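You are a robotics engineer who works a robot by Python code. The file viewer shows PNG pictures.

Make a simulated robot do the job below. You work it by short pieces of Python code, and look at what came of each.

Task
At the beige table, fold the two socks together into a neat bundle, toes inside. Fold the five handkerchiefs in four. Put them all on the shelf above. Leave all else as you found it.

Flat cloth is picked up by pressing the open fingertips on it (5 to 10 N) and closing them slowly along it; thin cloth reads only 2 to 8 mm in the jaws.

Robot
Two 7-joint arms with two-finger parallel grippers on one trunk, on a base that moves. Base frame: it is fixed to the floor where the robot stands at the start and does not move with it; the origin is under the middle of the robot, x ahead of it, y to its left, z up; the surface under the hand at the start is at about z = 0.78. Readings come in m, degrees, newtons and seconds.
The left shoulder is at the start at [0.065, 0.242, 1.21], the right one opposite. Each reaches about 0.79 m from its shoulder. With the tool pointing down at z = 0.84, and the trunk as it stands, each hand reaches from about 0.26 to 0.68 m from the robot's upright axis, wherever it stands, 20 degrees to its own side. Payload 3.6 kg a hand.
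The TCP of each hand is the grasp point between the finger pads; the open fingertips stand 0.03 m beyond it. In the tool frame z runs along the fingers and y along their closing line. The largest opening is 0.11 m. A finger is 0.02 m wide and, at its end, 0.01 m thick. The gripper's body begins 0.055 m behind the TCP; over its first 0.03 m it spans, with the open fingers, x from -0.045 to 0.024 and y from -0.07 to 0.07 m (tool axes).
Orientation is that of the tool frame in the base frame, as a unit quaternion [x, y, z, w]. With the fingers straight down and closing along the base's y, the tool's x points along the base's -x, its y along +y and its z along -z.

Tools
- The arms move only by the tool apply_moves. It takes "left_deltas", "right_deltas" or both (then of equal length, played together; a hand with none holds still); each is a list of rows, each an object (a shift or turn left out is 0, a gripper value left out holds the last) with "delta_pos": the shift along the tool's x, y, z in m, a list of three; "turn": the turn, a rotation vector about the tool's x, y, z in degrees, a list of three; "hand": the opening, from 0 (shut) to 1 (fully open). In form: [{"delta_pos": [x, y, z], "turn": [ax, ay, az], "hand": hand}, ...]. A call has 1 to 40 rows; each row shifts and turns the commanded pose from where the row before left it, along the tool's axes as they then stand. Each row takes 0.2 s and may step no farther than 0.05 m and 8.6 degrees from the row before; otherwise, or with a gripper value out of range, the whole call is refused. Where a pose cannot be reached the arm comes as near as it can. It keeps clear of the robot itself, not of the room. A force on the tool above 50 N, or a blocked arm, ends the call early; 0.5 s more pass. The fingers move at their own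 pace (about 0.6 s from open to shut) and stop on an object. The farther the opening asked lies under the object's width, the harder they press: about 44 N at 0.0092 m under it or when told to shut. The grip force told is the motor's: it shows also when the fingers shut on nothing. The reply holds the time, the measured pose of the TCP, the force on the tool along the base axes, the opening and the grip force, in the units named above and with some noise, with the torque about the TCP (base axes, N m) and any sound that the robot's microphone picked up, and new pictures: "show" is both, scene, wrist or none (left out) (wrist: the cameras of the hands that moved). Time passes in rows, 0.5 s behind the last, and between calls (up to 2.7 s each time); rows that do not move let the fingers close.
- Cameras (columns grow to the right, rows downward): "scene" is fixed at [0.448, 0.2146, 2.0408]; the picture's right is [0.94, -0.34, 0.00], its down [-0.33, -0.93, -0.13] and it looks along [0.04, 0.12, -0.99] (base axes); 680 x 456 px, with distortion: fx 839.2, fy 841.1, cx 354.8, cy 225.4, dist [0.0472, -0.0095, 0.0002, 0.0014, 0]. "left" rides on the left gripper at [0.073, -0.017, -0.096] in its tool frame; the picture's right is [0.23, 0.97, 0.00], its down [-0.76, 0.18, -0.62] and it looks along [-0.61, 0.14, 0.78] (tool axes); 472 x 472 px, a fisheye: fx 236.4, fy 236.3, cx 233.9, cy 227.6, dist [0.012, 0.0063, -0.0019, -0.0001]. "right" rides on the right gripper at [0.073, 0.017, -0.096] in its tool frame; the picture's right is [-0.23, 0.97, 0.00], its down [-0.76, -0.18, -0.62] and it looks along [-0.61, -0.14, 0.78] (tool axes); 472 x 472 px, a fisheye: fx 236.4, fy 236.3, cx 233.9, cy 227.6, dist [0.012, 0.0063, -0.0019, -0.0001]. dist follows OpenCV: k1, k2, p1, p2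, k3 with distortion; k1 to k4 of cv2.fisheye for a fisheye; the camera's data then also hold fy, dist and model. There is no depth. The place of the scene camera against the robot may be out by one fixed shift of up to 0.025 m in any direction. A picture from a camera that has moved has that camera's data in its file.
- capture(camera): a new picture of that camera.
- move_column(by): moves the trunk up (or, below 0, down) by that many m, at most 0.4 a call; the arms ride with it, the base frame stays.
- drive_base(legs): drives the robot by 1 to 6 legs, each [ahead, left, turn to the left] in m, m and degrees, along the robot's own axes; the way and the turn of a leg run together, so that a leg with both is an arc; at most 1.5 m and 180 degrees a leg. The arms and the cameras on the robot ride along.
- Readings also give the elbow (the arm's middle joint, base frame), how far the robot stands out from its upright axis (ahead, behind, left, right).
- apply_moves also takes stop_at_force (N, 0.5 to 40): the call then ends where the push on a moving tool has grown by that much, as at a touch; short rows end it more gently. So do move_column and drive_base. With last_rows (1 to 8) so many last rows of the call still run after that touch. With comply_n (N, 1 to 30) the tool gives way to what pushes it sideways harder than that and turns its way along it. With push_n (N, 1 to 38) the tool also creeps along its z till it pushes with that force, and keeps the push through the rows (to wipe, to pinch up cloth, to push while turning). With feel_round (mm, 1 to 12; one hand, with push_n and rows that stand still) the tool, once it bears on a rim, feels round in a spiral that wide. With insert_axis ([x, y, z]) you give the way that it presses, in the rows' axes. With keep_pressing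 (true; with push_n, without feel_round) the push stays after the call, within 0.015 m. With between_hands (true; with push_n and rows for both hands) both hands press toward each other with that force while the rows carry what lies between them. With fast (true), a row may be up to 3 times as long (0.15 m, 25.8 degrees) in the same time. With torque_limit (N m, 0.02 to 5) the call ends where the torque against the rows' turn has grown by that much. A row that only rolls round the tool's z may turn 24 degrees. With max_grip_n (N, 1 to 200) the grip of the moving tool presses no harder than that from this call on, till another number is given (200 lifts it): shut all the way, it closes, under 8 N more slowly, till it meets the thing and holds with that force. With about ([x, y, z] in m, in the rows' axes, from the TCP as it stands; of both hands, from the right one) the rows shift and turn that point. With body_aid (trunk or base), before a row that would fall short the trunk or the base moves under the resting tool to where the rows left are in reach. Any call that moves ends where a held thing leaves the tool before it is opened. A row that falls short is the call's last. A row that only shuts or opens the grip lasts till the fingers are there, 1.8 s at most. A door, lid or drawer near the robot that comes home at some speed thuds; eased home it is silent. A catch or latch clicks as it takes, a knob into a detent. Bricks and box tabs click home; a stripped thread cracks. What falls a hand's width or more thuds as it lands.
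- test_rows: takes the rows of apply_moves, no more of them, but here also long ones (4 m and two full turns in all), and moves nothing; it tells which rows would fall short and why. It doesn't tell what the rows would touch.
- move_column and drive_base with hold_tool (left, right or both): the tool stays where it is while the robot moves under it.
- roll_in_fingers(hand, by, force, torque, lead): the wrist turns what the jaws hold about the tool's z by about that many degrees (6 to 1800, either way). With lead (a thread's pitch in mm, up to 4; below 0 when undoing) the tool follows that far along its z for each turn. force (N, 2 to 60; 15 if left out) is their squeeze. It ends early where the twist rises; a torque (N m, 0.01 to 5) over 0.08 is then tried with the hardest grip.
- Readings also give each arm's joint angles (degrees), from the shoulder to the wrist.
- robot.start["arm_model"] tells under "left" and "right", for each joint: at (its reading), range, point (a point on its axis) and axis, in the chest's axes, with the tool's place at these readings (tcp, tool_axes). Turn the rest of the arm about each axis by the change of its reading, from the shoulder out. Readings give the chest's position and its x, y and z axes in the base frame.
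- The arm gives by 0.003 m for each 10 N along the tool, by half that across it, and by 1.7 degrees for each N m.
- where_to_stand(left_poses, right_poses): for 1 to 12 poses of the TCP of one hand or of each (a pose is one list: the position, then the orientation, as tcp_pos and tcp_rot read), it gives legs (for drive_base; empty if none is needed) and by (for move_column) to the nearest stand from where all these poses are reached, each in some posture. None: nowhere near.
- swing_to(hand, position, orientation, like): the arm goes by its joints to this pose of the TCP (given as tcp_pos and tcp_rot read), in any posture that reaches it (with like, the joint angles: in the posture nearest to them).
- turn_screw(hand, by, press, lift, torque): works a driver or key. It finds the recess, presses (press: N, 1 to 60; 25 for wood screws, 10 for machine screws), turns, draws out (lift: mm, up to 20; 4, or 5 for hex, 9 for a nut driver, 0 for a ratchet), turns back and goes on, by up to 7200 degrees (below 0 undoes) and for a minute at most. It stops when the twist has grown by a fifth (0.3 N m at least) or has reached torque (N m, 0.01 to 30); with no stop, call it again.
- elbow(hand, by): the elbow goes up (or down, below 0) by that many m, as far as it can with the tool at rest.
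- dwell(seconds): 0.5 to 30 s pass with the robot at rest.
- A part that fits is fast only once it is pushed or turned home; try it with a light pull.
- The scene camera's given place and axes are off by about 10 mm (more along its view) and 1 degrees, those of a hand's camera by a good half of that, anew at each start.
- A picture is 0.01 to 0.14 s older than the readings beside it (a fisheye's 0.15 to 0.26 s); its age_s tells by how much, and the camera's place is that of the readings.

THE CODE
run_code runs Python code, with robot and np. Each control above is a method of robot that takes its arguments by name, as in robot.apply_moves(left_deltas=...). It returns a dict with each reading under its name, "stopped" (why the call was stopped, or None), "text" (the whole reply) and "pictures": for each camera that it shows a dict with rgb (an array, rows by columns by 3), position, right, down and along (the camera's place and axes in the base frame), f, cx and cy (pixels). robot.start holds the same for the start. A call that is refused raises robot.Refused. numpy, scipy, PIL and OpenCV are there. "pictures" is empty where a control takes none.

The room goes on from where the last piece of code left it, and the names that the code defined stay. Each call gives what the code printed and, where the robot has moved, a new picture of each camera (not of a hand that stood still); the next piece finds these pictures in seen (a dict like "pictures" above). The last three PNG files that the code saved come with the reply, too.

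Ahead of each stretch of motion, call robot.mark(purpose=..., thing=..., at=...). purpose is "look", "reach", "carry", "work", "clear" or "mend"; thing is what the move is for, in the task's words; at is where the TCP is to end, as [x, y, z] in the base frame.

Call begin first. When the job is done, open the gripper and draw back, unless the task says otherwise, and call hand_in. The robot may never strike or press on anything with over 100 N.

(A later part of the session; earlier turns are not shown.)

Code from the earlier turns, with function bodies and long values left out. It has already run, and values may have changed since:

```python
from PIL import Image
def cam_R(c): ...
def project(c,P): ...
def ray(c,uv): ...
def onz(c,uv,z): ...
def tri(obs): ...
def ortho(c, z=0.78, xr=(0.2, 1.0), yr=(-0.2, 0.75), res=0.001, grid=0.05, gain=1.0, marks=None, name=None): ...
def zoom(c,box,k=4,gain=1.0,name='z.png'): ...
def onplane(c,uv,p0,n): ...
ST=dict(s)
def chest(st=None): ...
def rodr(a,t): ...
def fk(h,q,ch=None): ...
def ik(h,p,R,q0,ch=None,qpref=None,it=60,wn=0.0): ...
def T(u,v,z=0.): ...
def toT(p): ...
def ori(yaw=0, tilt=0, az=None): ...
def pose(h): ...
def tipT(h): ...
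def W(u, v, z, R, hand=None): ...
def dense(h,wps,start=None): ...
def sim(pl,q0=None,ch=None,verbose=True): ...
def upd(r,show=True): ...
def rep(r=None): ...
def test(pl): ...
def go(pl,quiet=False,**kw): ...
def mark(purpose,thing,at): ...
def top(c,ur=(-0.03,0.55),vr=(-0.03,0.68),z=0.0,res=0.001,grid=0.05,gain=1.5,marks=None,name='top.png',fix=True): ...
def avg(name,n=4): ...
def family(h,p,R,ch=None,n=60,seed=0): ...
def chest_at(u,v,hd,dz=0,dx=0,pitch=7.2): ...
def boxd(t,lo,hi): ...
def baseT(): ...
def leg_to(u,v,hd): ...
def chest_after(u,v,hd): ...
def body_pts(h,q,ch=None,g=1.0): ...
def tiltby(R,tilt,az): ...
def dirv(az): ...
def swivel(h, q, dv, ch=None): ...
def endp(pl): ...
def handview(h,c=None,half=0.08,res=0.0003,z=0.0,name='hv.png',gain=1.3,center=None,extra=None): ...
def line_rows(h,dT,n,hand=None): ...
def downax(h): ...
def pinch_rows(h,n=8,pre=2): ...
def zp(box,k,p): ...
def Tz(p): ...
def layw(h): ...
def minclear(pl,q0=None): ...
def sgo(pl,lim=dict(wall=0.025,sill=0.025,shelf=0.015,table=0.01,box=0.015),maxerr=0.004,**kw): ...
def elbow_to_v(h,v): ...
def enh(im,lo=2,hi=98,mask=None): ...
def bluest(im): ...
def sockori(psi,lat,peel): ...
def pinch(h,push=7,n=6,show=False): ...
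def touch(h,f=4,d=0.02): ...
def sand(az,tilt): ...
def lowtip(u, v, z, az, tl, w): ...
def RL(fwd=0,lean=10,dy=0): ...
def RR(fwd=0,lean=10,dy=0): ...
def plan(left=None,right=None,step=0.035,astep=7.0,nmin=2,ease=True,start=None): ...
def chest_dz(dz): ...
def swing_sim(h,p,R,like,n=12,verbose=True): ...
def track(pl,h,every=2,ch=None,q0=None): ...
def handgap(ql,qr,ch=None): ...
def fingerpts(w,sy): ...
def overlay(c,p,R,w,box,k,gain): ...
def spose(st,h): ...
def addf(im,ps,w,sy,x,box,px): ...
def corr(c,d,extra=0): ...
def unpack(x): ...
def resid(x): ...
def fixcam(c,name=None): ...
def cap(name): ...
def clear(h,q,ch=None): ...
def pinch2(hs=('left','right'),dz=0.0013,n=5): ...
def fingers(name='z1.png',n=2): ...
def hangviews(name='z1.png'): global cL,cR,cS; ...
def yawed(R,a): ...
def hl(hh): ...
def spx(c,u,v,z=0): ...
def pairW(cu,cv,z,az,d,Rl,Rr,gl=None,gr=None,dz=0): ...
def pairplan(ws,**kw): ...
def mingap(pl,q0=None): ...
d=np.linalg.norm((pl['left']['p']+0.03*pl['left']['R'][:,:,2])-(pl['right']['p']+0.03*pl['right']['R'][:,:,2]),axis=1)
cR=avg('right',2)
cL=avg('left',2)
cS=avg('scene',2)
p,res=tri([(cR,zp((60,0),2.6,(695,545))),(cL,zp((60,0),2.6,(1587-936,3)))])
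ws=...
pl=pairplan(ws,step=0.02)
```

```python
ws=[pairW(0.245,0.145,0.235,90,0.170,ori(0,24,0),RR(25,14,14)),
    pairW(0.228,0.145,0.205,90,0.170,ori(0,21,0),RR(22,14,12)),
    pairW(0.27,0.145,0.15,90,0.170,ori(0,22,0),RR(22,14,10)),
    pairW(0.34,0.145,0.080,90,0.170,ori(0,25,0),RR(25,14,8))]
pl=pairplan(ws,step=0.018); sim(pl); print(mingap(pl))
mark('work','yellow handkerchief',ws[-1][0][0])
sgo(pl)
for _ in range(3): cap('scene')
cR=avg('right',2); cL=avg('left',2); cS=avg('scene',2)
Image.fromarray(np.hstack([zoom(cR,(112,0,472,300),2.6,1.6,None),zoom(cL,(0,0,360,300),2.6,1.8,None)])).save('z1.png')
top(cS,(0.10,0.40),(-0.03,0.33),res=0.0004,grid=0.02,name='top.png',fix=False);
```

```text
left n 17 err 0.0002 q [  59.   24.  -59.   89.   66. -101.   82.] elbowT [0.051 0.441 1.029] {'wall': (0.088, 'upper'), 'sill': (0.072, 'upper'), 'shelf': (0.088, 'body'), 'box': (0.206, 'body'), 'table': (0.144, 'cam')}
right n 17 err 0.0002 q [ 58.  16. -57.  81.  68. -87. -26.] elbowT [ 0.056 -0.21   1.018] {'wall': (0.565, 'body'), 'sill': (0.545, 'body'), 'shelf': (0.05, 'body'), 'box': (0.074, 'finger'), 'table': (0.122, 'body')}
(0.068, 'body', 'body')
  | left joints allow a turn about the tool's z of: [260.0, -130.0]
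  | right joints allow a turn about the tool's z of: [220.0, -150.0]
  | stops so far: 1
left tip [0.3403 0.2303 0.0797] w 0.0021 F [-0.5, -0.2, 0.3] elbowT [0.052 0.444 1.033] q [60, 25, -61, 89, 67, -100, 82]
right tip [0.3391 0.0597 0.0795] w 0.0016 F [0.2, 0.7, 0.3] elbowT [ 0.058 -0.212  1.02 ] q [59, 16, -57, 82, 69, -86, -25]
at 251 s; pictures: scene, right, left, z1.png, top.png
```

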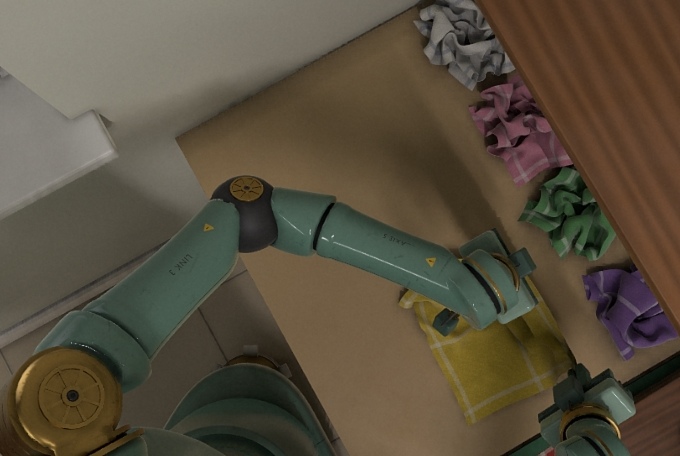

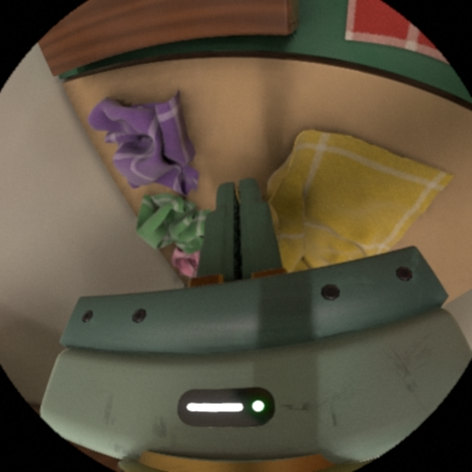

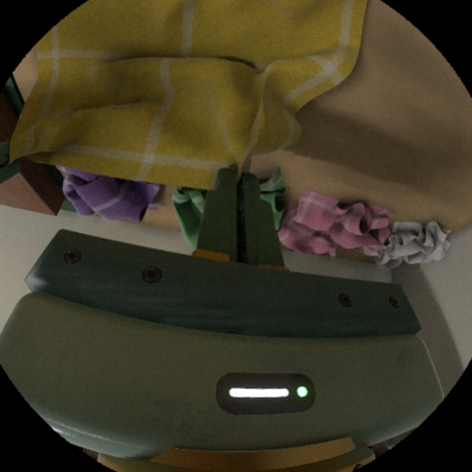

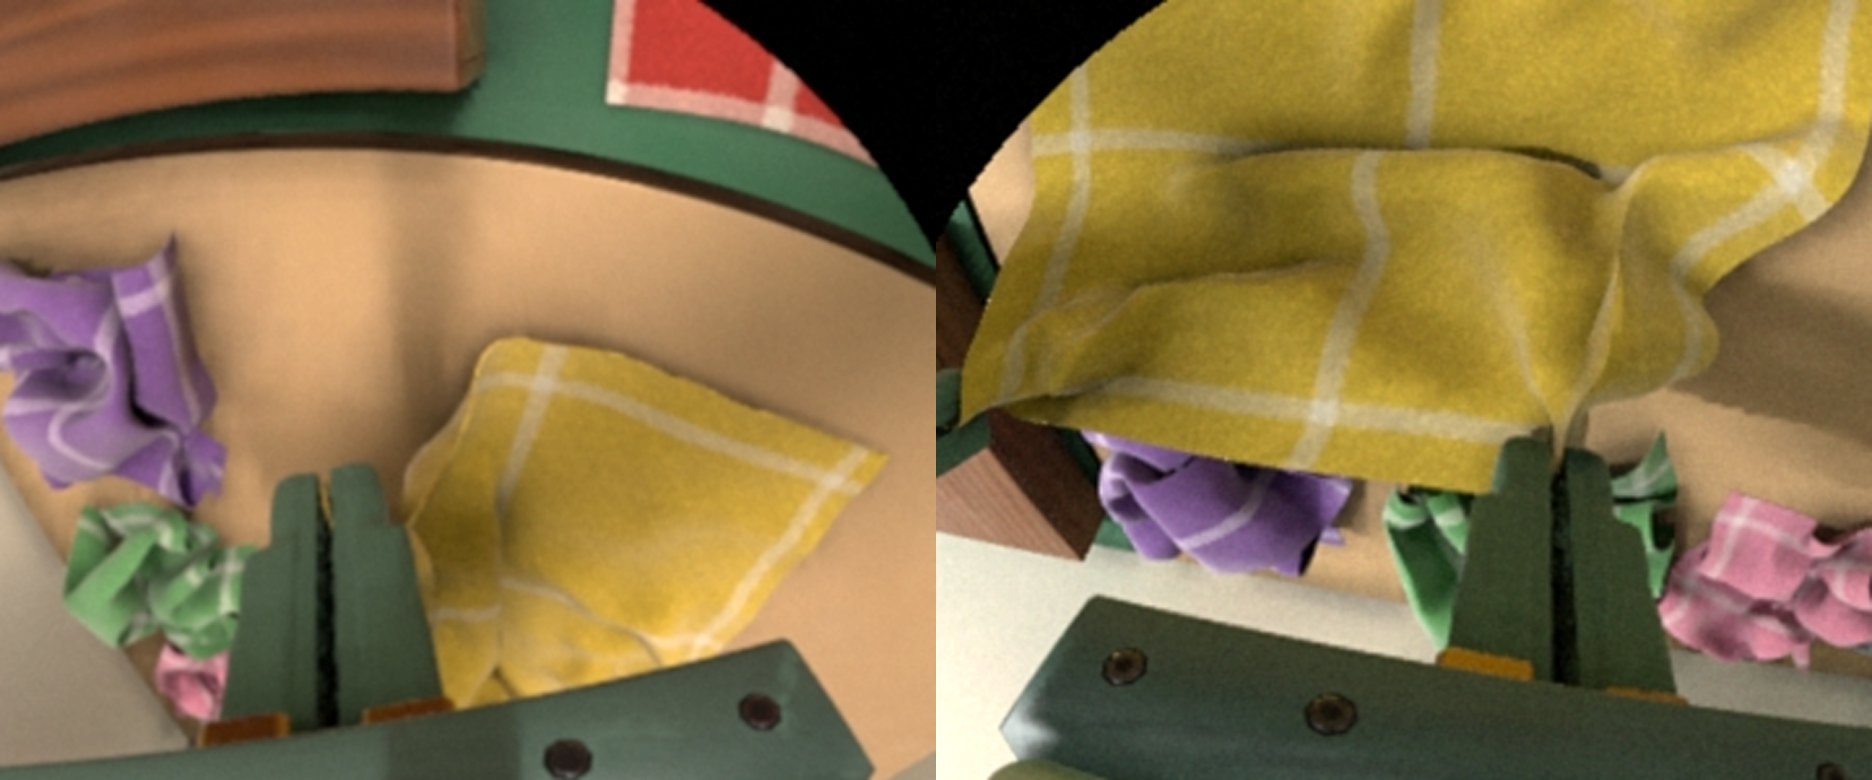

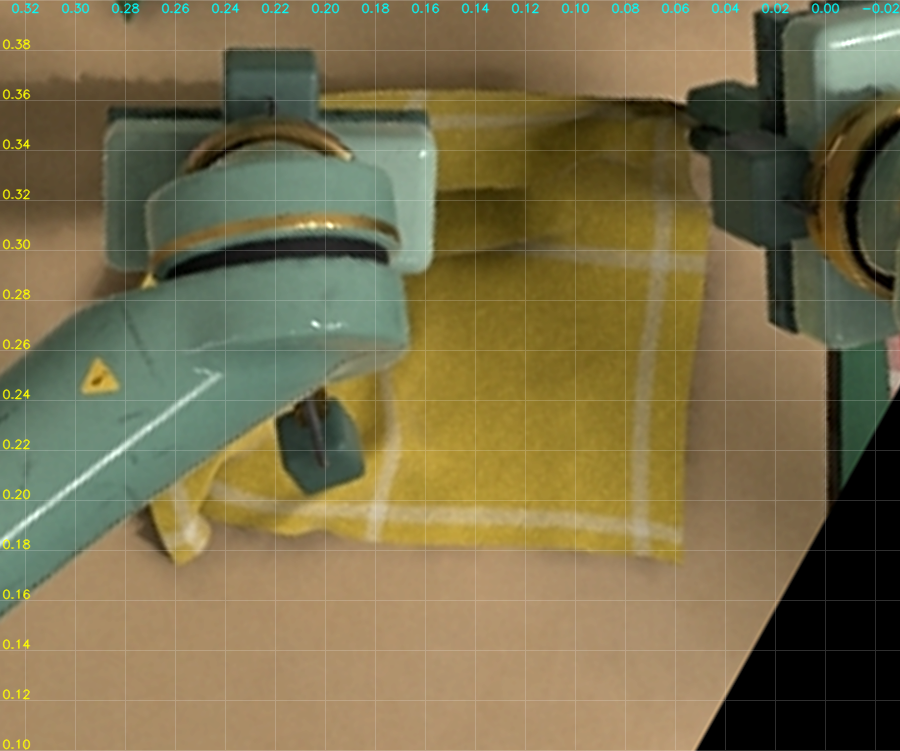

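```python
ws=[pairW(0.30,0.148,0.085,88,0.170,ori(-2,27,-2),RR(27,14,6)),
    pairW(0.25,0.152,0.068,86,0.170,ori(-4,29,-4),RR(29,14,4)),
    pairW(0.212,0.154,0.035,84,0.170,ori(-5,30,-5),RR(30,14,2))]
pl=pairplan(ws,step=0.015); sim(pl); print(mingap(pl))
mark('work','yellow handkerchief',W(0.21,0.238,0.012,ori(-5,30,-5))[0])
sgo(pl)
def views(ur=(0.10,0.40),vr=(-0.03,0.33),bl=(0,0,360,300),br=(112,0,472,300),res=0.0004):
    global cR,cL,cS
    for _ in range(2): cap('scene')
    cR=avg('right',2); cL=avg('left',2); cS=avg('scene',3)
    Image.fromarray(np.hstack([zoom(cR,br,2.6,1.6,None),zoom(cL,bl,2.6,1.8,None)])).save('z1.png')
    top(cS,ur,vr,res=res,grid=0.02,name='top.png',fix=False)
views()
```

```text
left n 12 err 0.0001 q [ 45.  38. -66. 116.  52. -97.  93.] elbowT [-0.021  0.506  0.998] {'wall': (0.074, 'upper'), 'sill': (0.005, 'upper'), 'shelf': (0.119, 'fore'), 'box': (0.206, 'body'), 'table': (0.087, 'cam')}
right n 12 err 0.0001 q [ 41.  24. -65. 111.  47. -92.   2.] elbowT [-0.017 -0.25   0.96 ] {'wall': (0.56, 'body'), 'sill': (0.518, 'body'), 'shelf': (0.117, 'fore'), 'box': (0.073, 'finger'), 'table': (0.068, 'body')}
(0.071, 'body', 'body')
left n 12 err 0.0001 q [ 45.  38. -66. 116.  52. -97.  93.] elbowT [-0.021  0.506  0.998] {'wall': (0.074, 'upper'), 'sill': (0.005, 'upper'), 'shelf': (0.119, 'fore'), 'box': (0.206, 'body'), 'table': (0.087, 'cam')}
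right n 12 err 0.0001 q [ 41.  24. -65. 111.  47. -92.   2.] elbowT [-0.017 -0.25   0.96 ] {'wall': (0.56, 'body'), 'sill': (0.518, 'body'), 'shelf': (0.117, 'fore'), 'box': (0.073, 'finger'), 'table': (0.068, 'body')}
Traceback (most recent call last):
  File "code121", line 6, in <module>
    sgo(pl)
    ~~~^^^^
  File "code29", line 16, in sgo
    sim(pl); raise RuntimeError('not run: %s err %.4f'%(bad,err))
             ^^^^^^^^^^^^^^^^^^^^^^^^^^^^^^^^^^^^^^^^^^^^^^^^^^^^
RuntimeError: not run: {'sill': (0.005, 'upper', 'left')} err 0.0001
at 251 s; pictures: none, as the robot has not moved
```

```python
q=np.array(ST['left_joint angles'])
for dv in (-0.05,-0.08,-0.11):
    q2=swivel('left',q,dv); print(dv,q2.round(0),toT(fk('left',q2)[2][3]).round(3))
    sim({'left':pl['left']},q0={'left':q2})
```

```text
-0.05 [  46.   14.  -37.   89.   56. -112.   72.] [0.021 0.39  0.975]
left n 12 err 0.0002 q [  25.   26.  -41.  116.   46. -106.   76.] elbowT [-0.08   0.452  0.931] {'wall': (0.128, 'upper'), 'sill': (0.062, 'upper'), 'shelf': (0.119, 'fore'), 'box': (0.206, 'body'), 'table': (0.087, 'cam')}
-0.08 [  42.    8.  -28.   89.   50. -115.   66.] [0.01  0.362 0.96 ]
left n 12 err 0.0001 q [  20.   19.  -33.  116.   42. -109.   67.] elbowT [-0.102  0.42   0.911] {'wall': (0.16, 'upper'), 'sill': (0.099, 'upper'), 'shelf': (0.119, 'fore'), 'box': (0.206, 'body'), 'table': (0.081, 'upper')}
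-0.11 [  40.    1.  -21.   89.   43. -116.   60.] [-0.001  0.332  0.95 ]
left n 12 err 0.0001 q [  15.   11.  -25.  116.   37. -110.   59.] elbowT [-0.121  0.383  0.898] {'wall': (0.197, 'upper'), 'sill': (0.136, 'upper'), 'shelf': (0.119, 'fore'), 'box': (0.206, 'body'), 'table': (0.076, 'upper')}
at 251 s; pictures: none, as the robot has not moved
```

```python
elbow_to_v('left',0.365)
pl=pairplan(ws,step=0.015); sim(pl)
sgo(pl)
def views(ur=(0.10,0.40),vr=(-0.03,0.33),bl=(0,0,360,300),br=(112,0,472,300),res=0.0004):
    global cR,cL,cS
    for _ in range(2): cap('scene')
    cR=avg('right',2); cL=avg('left',2); cS=avg('scene',3)
    Image.fromarray(np.hstack([zoom(cR,br,2.6,1.6,None),zoom(cL,bl,2.6,1.8,None)])).save('z1.png')
    top(cS,ur,vr,res=res,grid=0.02,name='top.png',fix=False)
views()
```

```text
elbow by -0.0731 [0.01  0.362 0.96 ]
  | stops so far: 1
left tip [0.34   0.2308 0.0794] w 0.0021 F [-0.6, 0.5, 0.1] elbowT [0.011 0.369 0.962] q [43, 9, -30, 89, 50, -114, 67]
right tip [0.3389 0.0601 0.0804] w 0.0016 F [0.0, 0.3, 0.1] elbowT [ 0.058 -0.212  1.021] q [59, 16, -57, 82, 69, -86, -25]
left n 12 err 0.0002 q [  21.   20.  -34.  116.   43. -108.   69.] elbowT [-0.098  0.426  0.915] {'wall': (0.154, 'upper'), 'sill': (0.091, 'upper'), 'shelf': (0.12, 'fore'), 'box': (0.206, 'body'), 'table': (0.084, 'upper')}
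right n 12 err 0.0001 q [ 41.  24. -65. 111.  47. -92.   2.] elbowT [-0.017 -0.25   0.96 ] {'wall': (0.56, 'body'), 'sill': (0.518, 'body'), 'shelf': (0.117, 'fore'), 'box': (0.074, 'finger'), 'table': (0.068, 'body')}
  | left joints allow a turn about the tool's z of: [310.0, -80.0]
  | right joints allow a turn about the tool's z of: [130.0, -240.0]
  | stops so far: 1
left tip [0.2209 0.2383 0.0353] w 0.0021 F [-0.6, -0.3, 0.1] elbowT [-0.099  0.425  0.914] q [20, 20, -34, 116, 43, -108, 68]
right tip [0.2031 0.0692 0.0342] w 0.0016 F [-0.5, 0.1, 0.6] elbowT [-0.017 -0.251  0.961] q [41, 24, -66, 111, 47, -92, 2]
at 255 s; pictures: scene, right, left, z1.png, top.png
```

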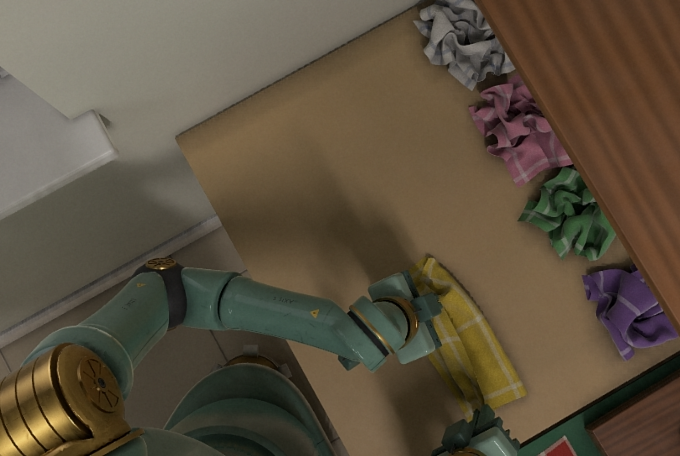

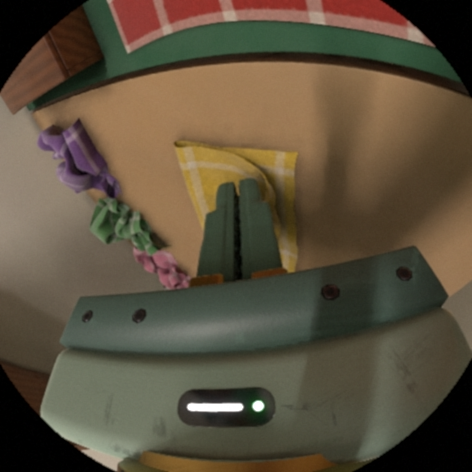

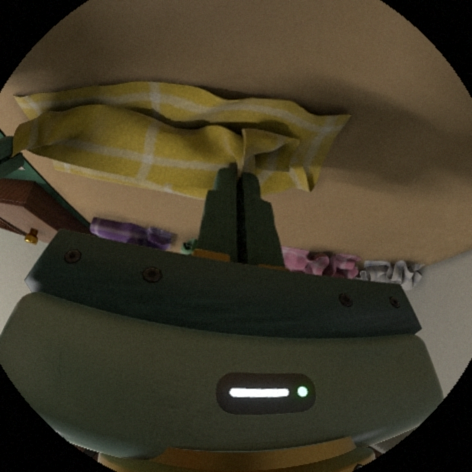

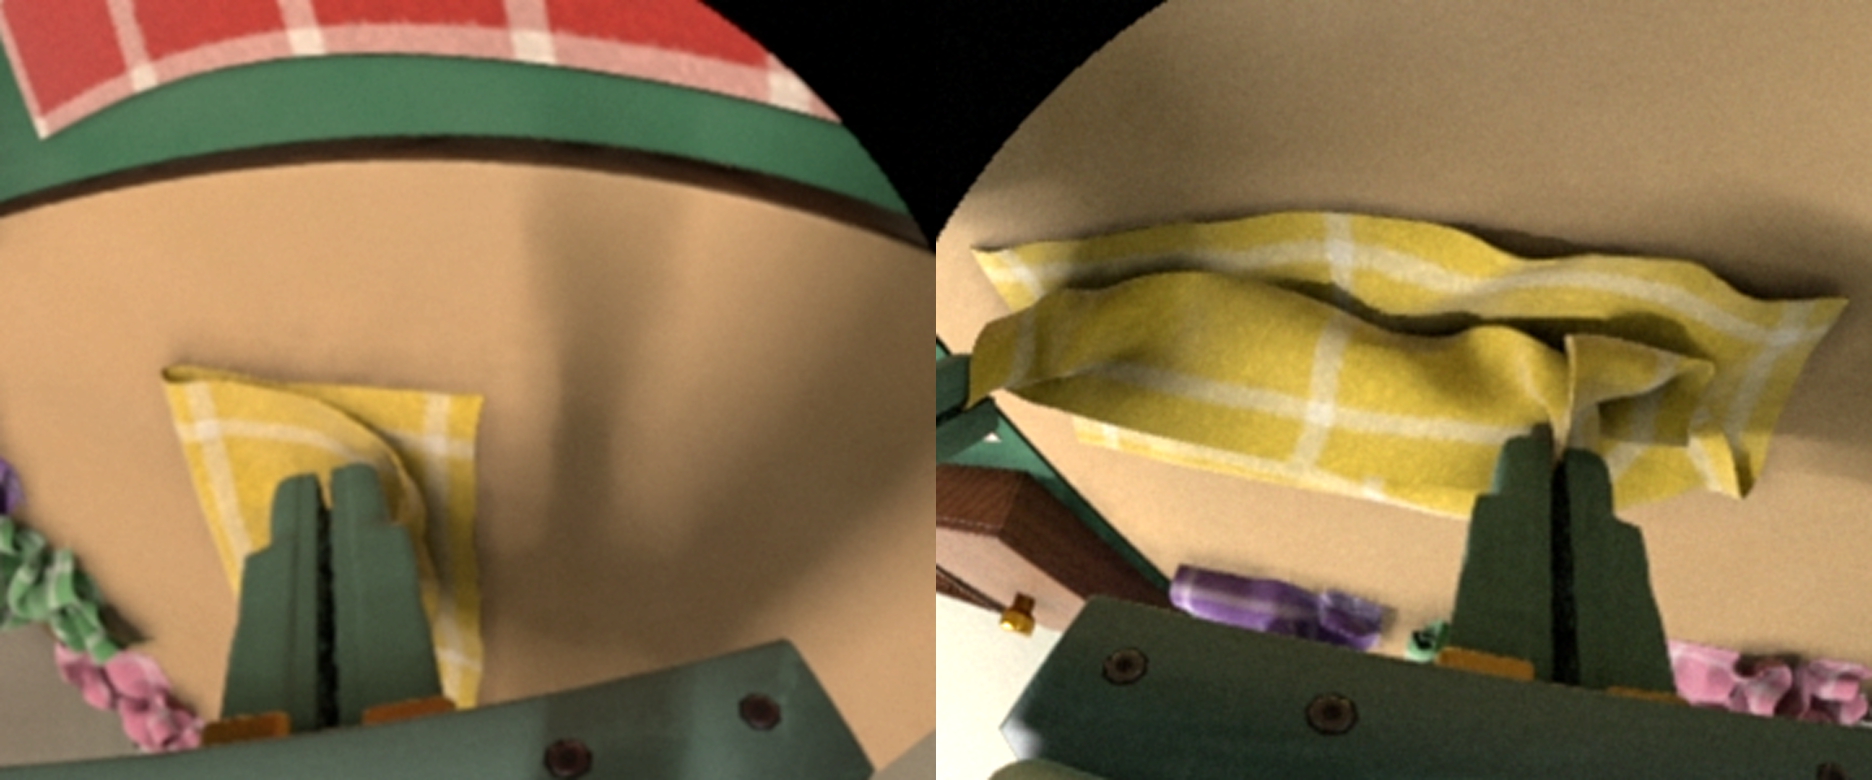

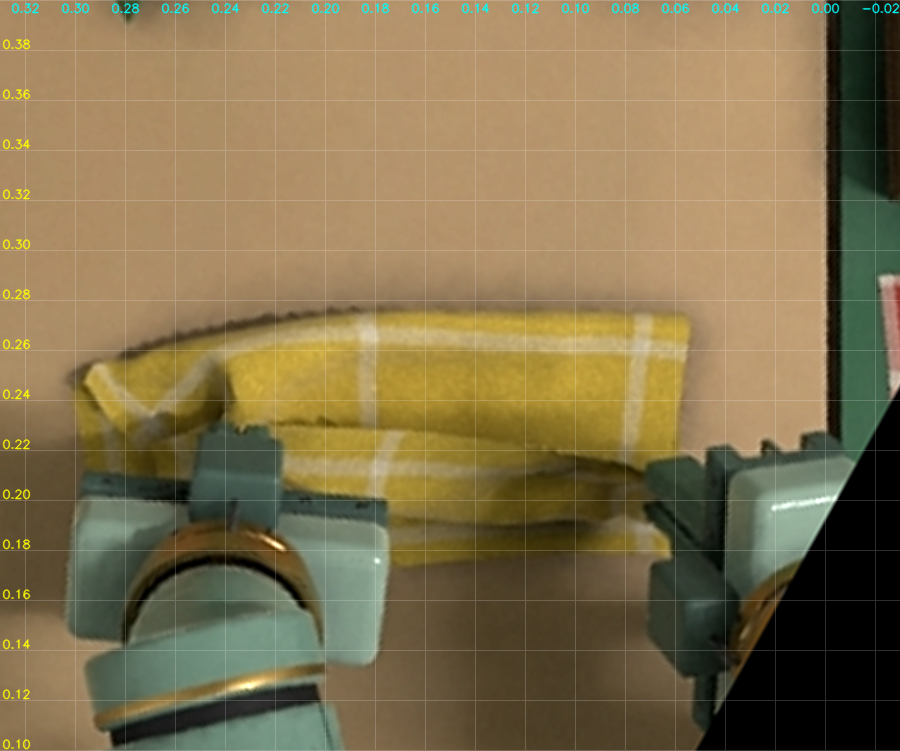

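```python
a=top(cL,(0.12,0.32),(0.02,0.34),z=0.003,res=0.0003,grid=0.02,gain=1.8,name=None,fix=False)
b=top(cR,(0.12,0.32),(0.02,0.22),z=0.003,res=0.0003,grid=0.02,gain=1.6,name=None,fix=False)
Image.fromarray(np.hstack([a,b])).save('z1.png')
```

```text
at 255 s; pictures: z1.png
```

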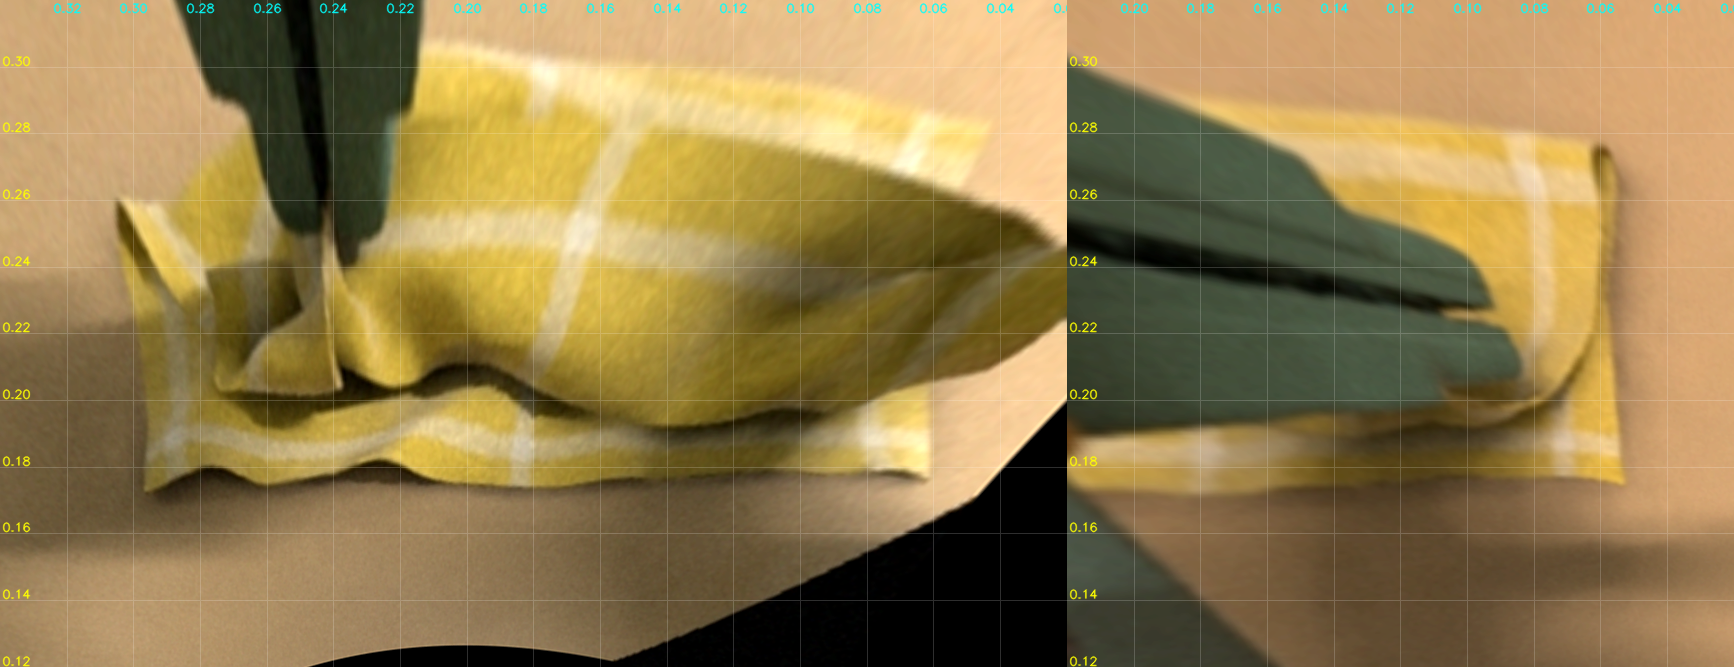

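```python
def LR(l,r): return (W(*l),W(*r))
Rl=ori(-5,30,-5)
ws=[LR((0.262,0.241,0.078,ori(-4,30,-4)),(0.248,0.072,0.080,RR(33,14,2))),
    LR((0.292,0.242,0.088,ori(-4,32,-4)),(0.280,0.073,0.092,RR(36,14,2))),
    LR((0.272,0.241,0.050,ori(-6,35,-6)),(0.252,0.073,0.054,RR(40,14,0))),
    LR((0.252,0.240,0.018,ori(-8,36,-8)),(0.222,0.073,0.018,RR(42,14,0)))]
pl=pairplan(ws,step=0.016); sim(pl); print(mingap(pl))
mark('mend','yellow handkerchief',ws[-1][0][0])
sgo(pl)
views()
```

```text
left n 14 err 0.0002 q [ 22.  23. -37. 110.  35. -91.  61.] elbowT [-0.094  0.44   0.921] {'wall': (0.14, 'upper'), 'sill': (0.076, 'upper'), 'shelf': (0.177, 'fore'), 'box': (0.221, 'body'), 'table': (0.055, 'cam')}
right n 14 err 0.0001 q [ 38.  23. -69. 108.  25. -81.   3.] elbowT [-0.034 -0.247  0.948] {'wall': (0.556, 'body'), 'sill': (0.518, 'body'), 'shelf': (0.187, 'body'), 'box': (0.097, 'finger'), 'table': (0.029, 'body')}
(0.071, 'body', 'body')
  | left joints allow a turn about the tool's z of: [310.0, -90.0]
  | right joints allow a turn about the tool's z of: [120.0, -250.0]
  | stops so far: 1
left tip [0.2515 0.2403 0.0185] w 0.0021 F [-0.4, 0.2, 0.5] elbowT [-0.095  0.439  0.921] q [22, 23, -37, 110, 34, -91, 62]
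right tip [0.2223 0.0729 0.0182] w 0.0016 F [-0.1, 0.4, 0.2] elbowT [-0.035 -0.247  0.947] q [37, 23, -69, 108, 25, -82, 3]
at 258 s; pictures: scene, right, left, z1.png, top.png
```

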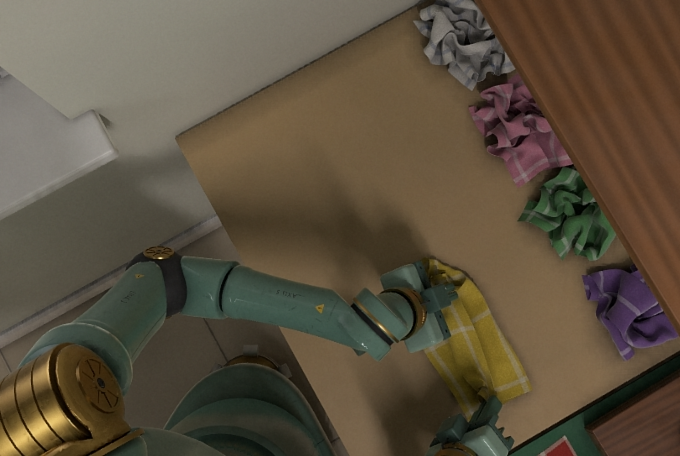

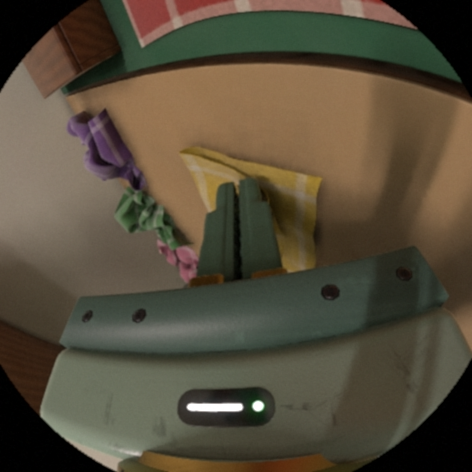

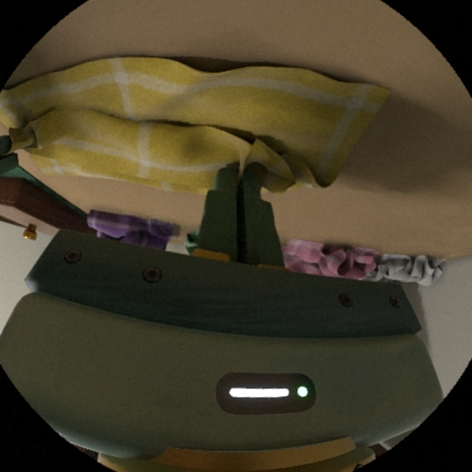

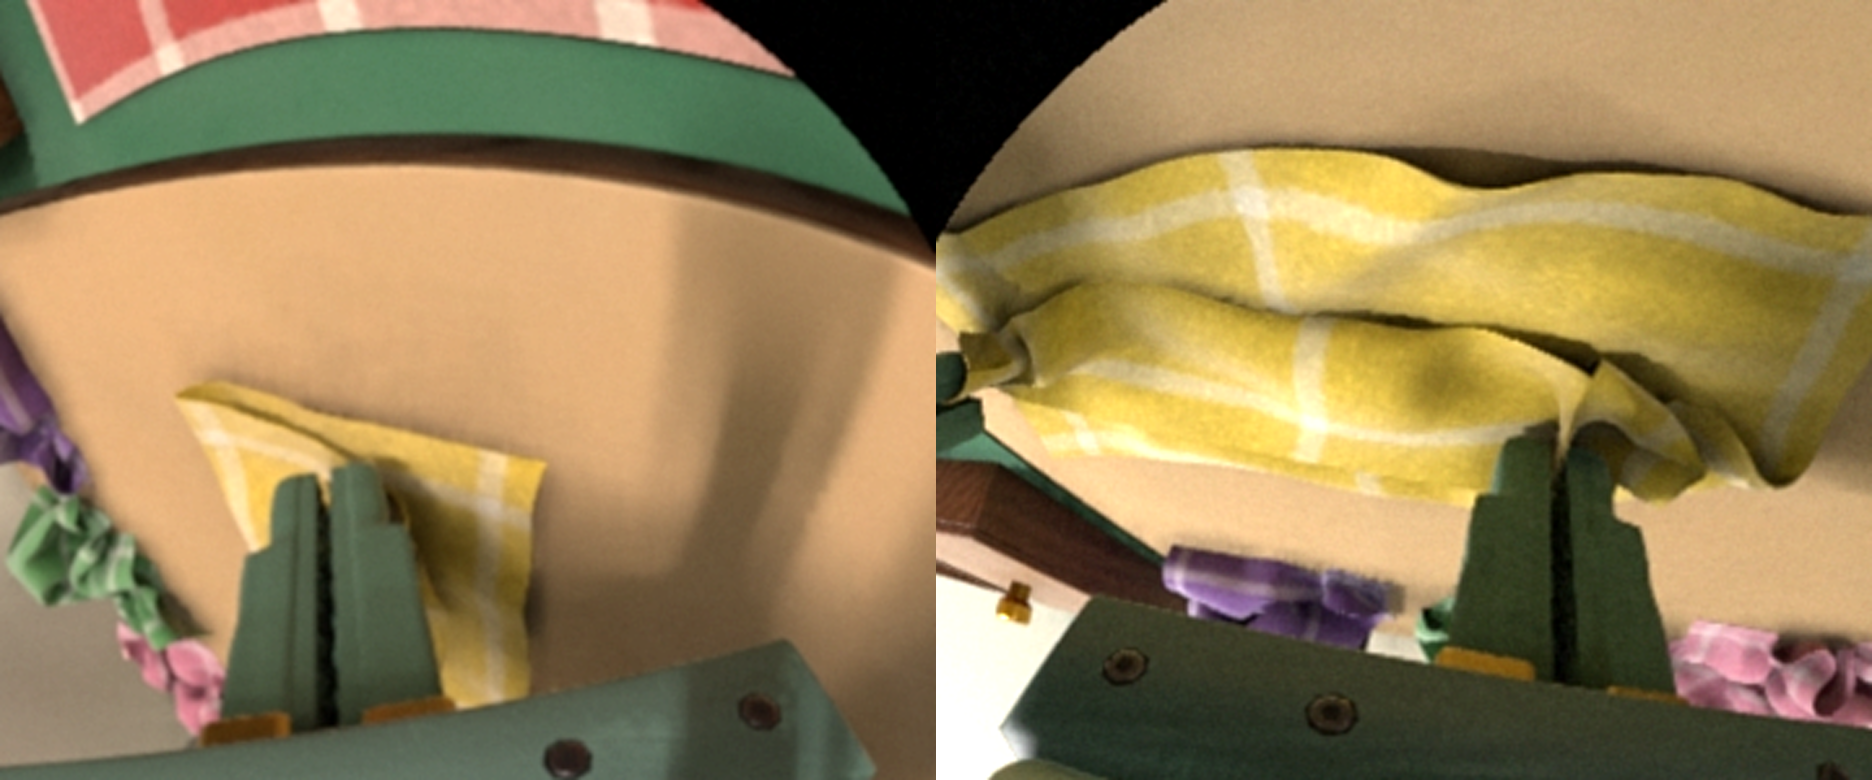

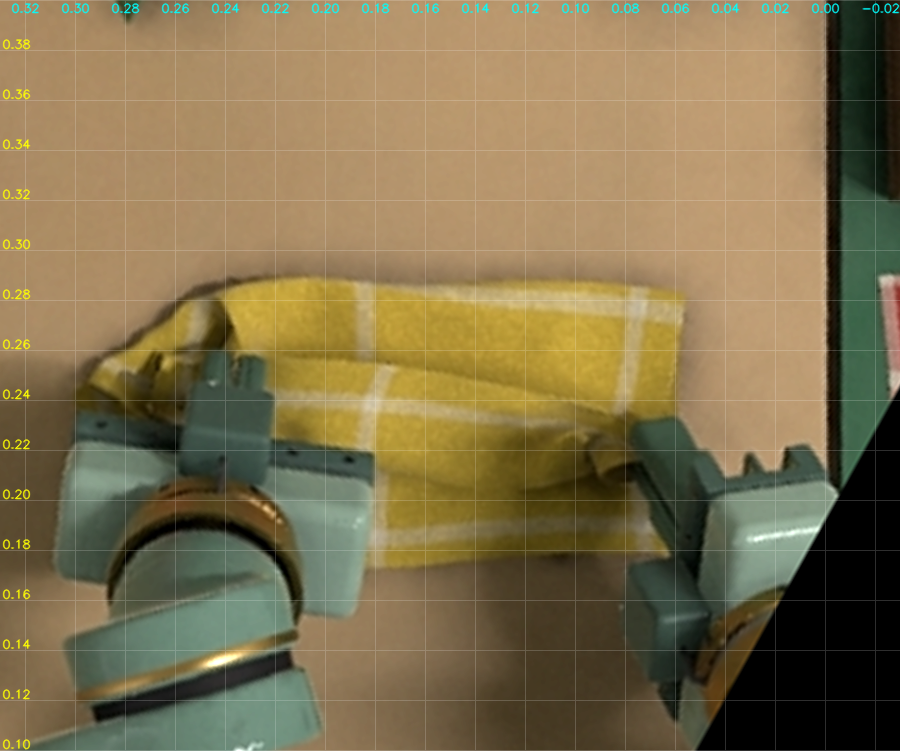

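```python
Rl=ori(-8,36,-8)
mark('clear','yellow handkerchief',W(0.215,0.27,0.075,ori(-5,25,-5))[0])
pl=plan(left=[W(0.248,0.262,0.016,Rl,0.45),W(0.228,0.270,0.035,ori(-7,32,-7),0.45),W(0.215,0.272,0.080,ori(-5,25,-5),0.45)],step=0.009)
sim(pl); sgo(pl)
views(bl=(0,0,400,300))
```

```text
left n 13 err 0.0002 q [  24.   22.  -28.  121.   62. -127.   76.] elbowT [-0.079  0.44   0.926] {'wall': (0.118, 'upper'), 'sill': (0.053, 'upper'), 'shelf': (0.221, 'fore'), 'box': (0.221, 'body'), 'table': (0.053, 'cam')}
  | left joints allow a turn about the tool's z of: [270.0, -100.0]
  | stops so far: 1
left tip [0.2163 0.2715 0.0795] w 0.0498 F [-1.2, 0.2, -0.2] elbowT [-0.08   0.439  0.926] q [24, 22, -27, 121, 62, -127, 76]
right tip [0.2224 0.0729 0.0184] w 0.0016 F [0.0, 0.3, 0.2] elbowT [-0.034 -0.245  0.947] q [37, 23, -69, 108, 25, -82, 3]
at 261 s; pictures: scene, left, z1.png, top.png
```

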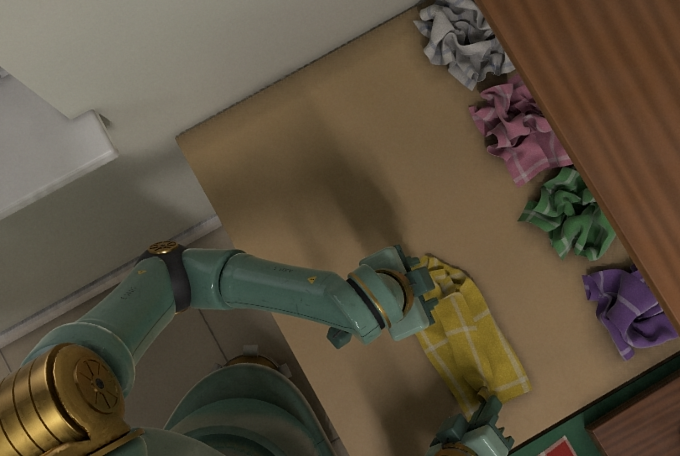

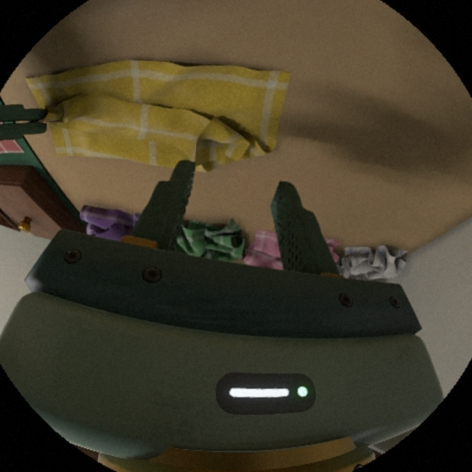

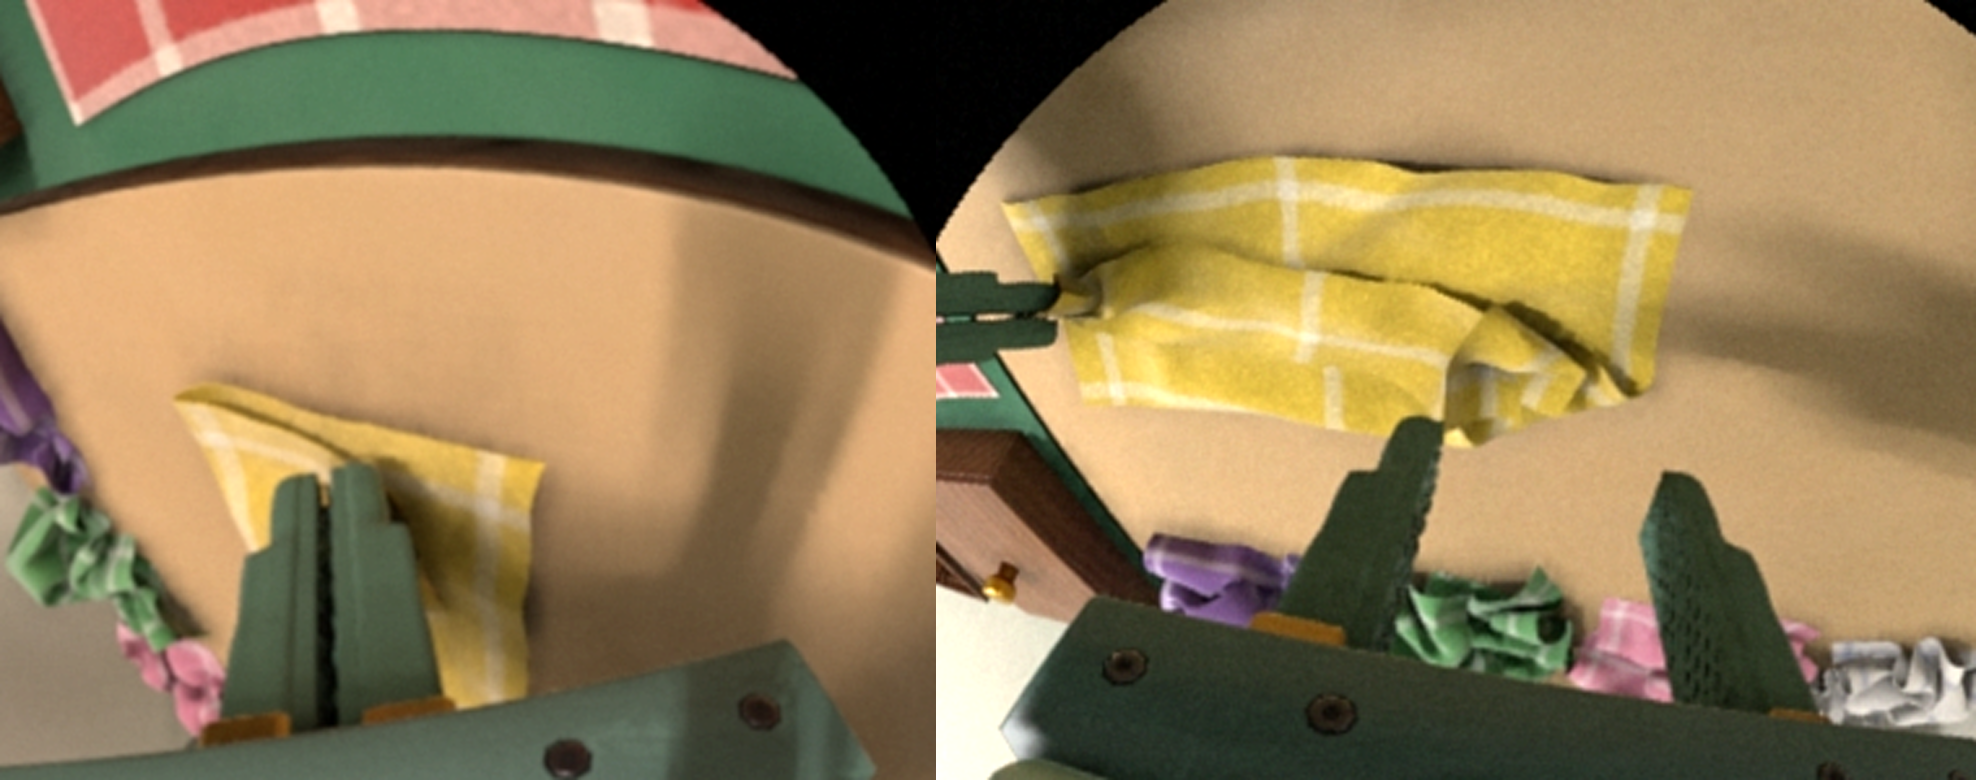

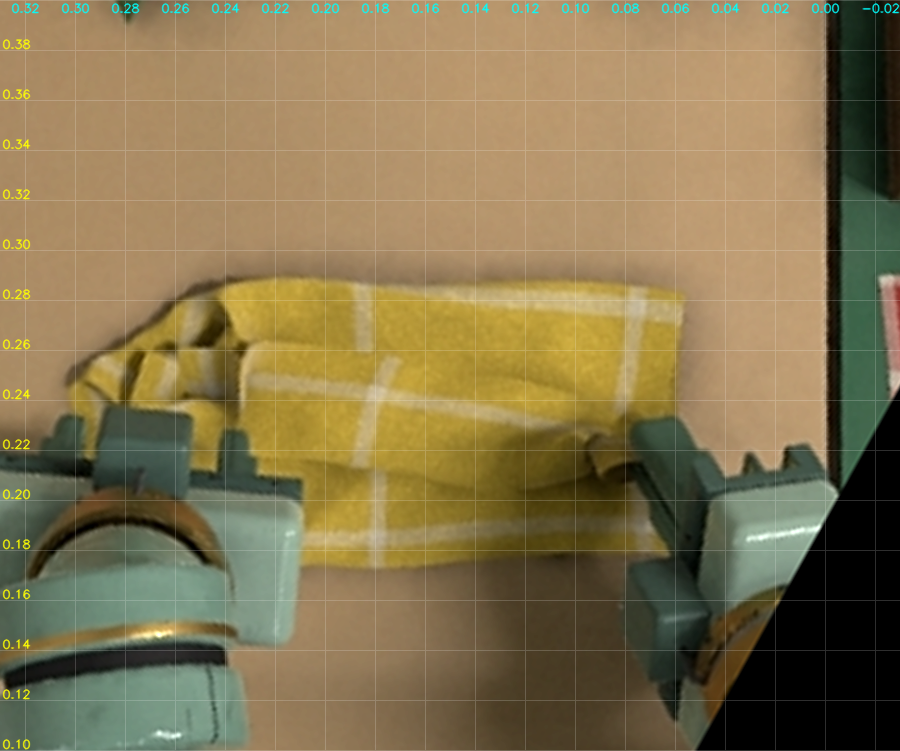

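```python
R0l=RL(0,0,0); R0r=RR(0,0,0)
mark('mend','yellow handkerchief',W(0.205,0.069,0.002,R0r)[0])
pl=plan(right=[W(0.262,0.068,0.055,RR(30,12,0),0.0),W(0.315,0.062,0.045,RR(20,10,0),0.0)],
        left=[W(0.208,0.278,0.07,ori(-28,16,-10),0.42),W(0.203,0.283,0.055,ori(-55,8,-10),0.38)],step=0.025,astep=8)
sim(pl); sgo(pl,quiet=True)
pl=plan(right=[W(0.318,0.062,0.047,RR(18,9,0),0.34),W(0.27,0.064,0.075,RR(8,4,0),0.34),W(0.205,0.069,0.03,R0r,0.34)],
        left=[W(0.202,0.284,0.05,ori(-62,6,-10),0.36),W(0.201,0.285,0.04,ori(-80,2,-10),0.34),W(0.201,0.286,0.03,R0l,0.34)],step=0.025,astep=5)
sim(pl); sgo(pl)
views(bl=(60,0,420,300),br=(60,0,420,300))
```

```text
left n 9 err 0.0001 q [  34.   27.  -34.  110.   87. -137.   38.] elbowT [-0.039  0.46   0.955] {'wall': (0.12, 'upper'), 'sill': (0.049, 'upper'), 'shelf': (0.181, 'fore'), 'box': (0.271, 'finger'), 'table': (0.094, 'upper')}
right n 9 err 0.0000 q [ 55.  12. -58.  81.  64. -94. -11.] elbowT [ 0.049 -0.191  1.003] {'wall': (0.555, 'body'), 'sill': (0.518, 'fore'), 'shelf': (0.147, 'fore'), 'box': (0.069, 'finger'), 'table': (0.029, 'body')}
left n 10 err 0.0001 q [  37.   25.  -36.  101.   92. -139.    3.] elbowT [-0.025  0.452  0.96 ] {'wall': (0.117, 'upper'), 'sill': (0.046, 'upper'), 'shelf': (0.172, 'fore'), 'box': (0.274, 'body'), 'table': (0.11, 'upper')}
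right n 10 err 0.0002 q [  55.    9.  -63.   85.   89. -125.   15.] elbowT [ 0.048 -0.172  0.999] {'wall': (0.528, 'fore'), 'sill': (0.497, 'body'), 'shelf': (0.116, 'fore'), 'box': (0.069, 'finger'), 'table': (0.097, 'body')}
  | left joints allow a turn about the tool's z of: [170.0, -170.0]
  | right joints allow a turn about the tool's z of: [150.0, -180.0]
  | stops so far: 1
left tip [0.2018 0.2857 0.0298] w 0.0369 F [-0.4, 0.6, -0.1] elbowT [-0.026  0.45   0.959] q [37, 25, -36, 101, 92, -140, 4]
right tip [0.205  0.0691 0.0298] w 0.0373 F [-0.1, -0.5, 0.4] elbowT [ 0.049 -0.174  1.001] q [56, 9, -64, 85, 90, -124, 14]
at 266 s; pictures: scene, right, left, z1.png, top.png
```

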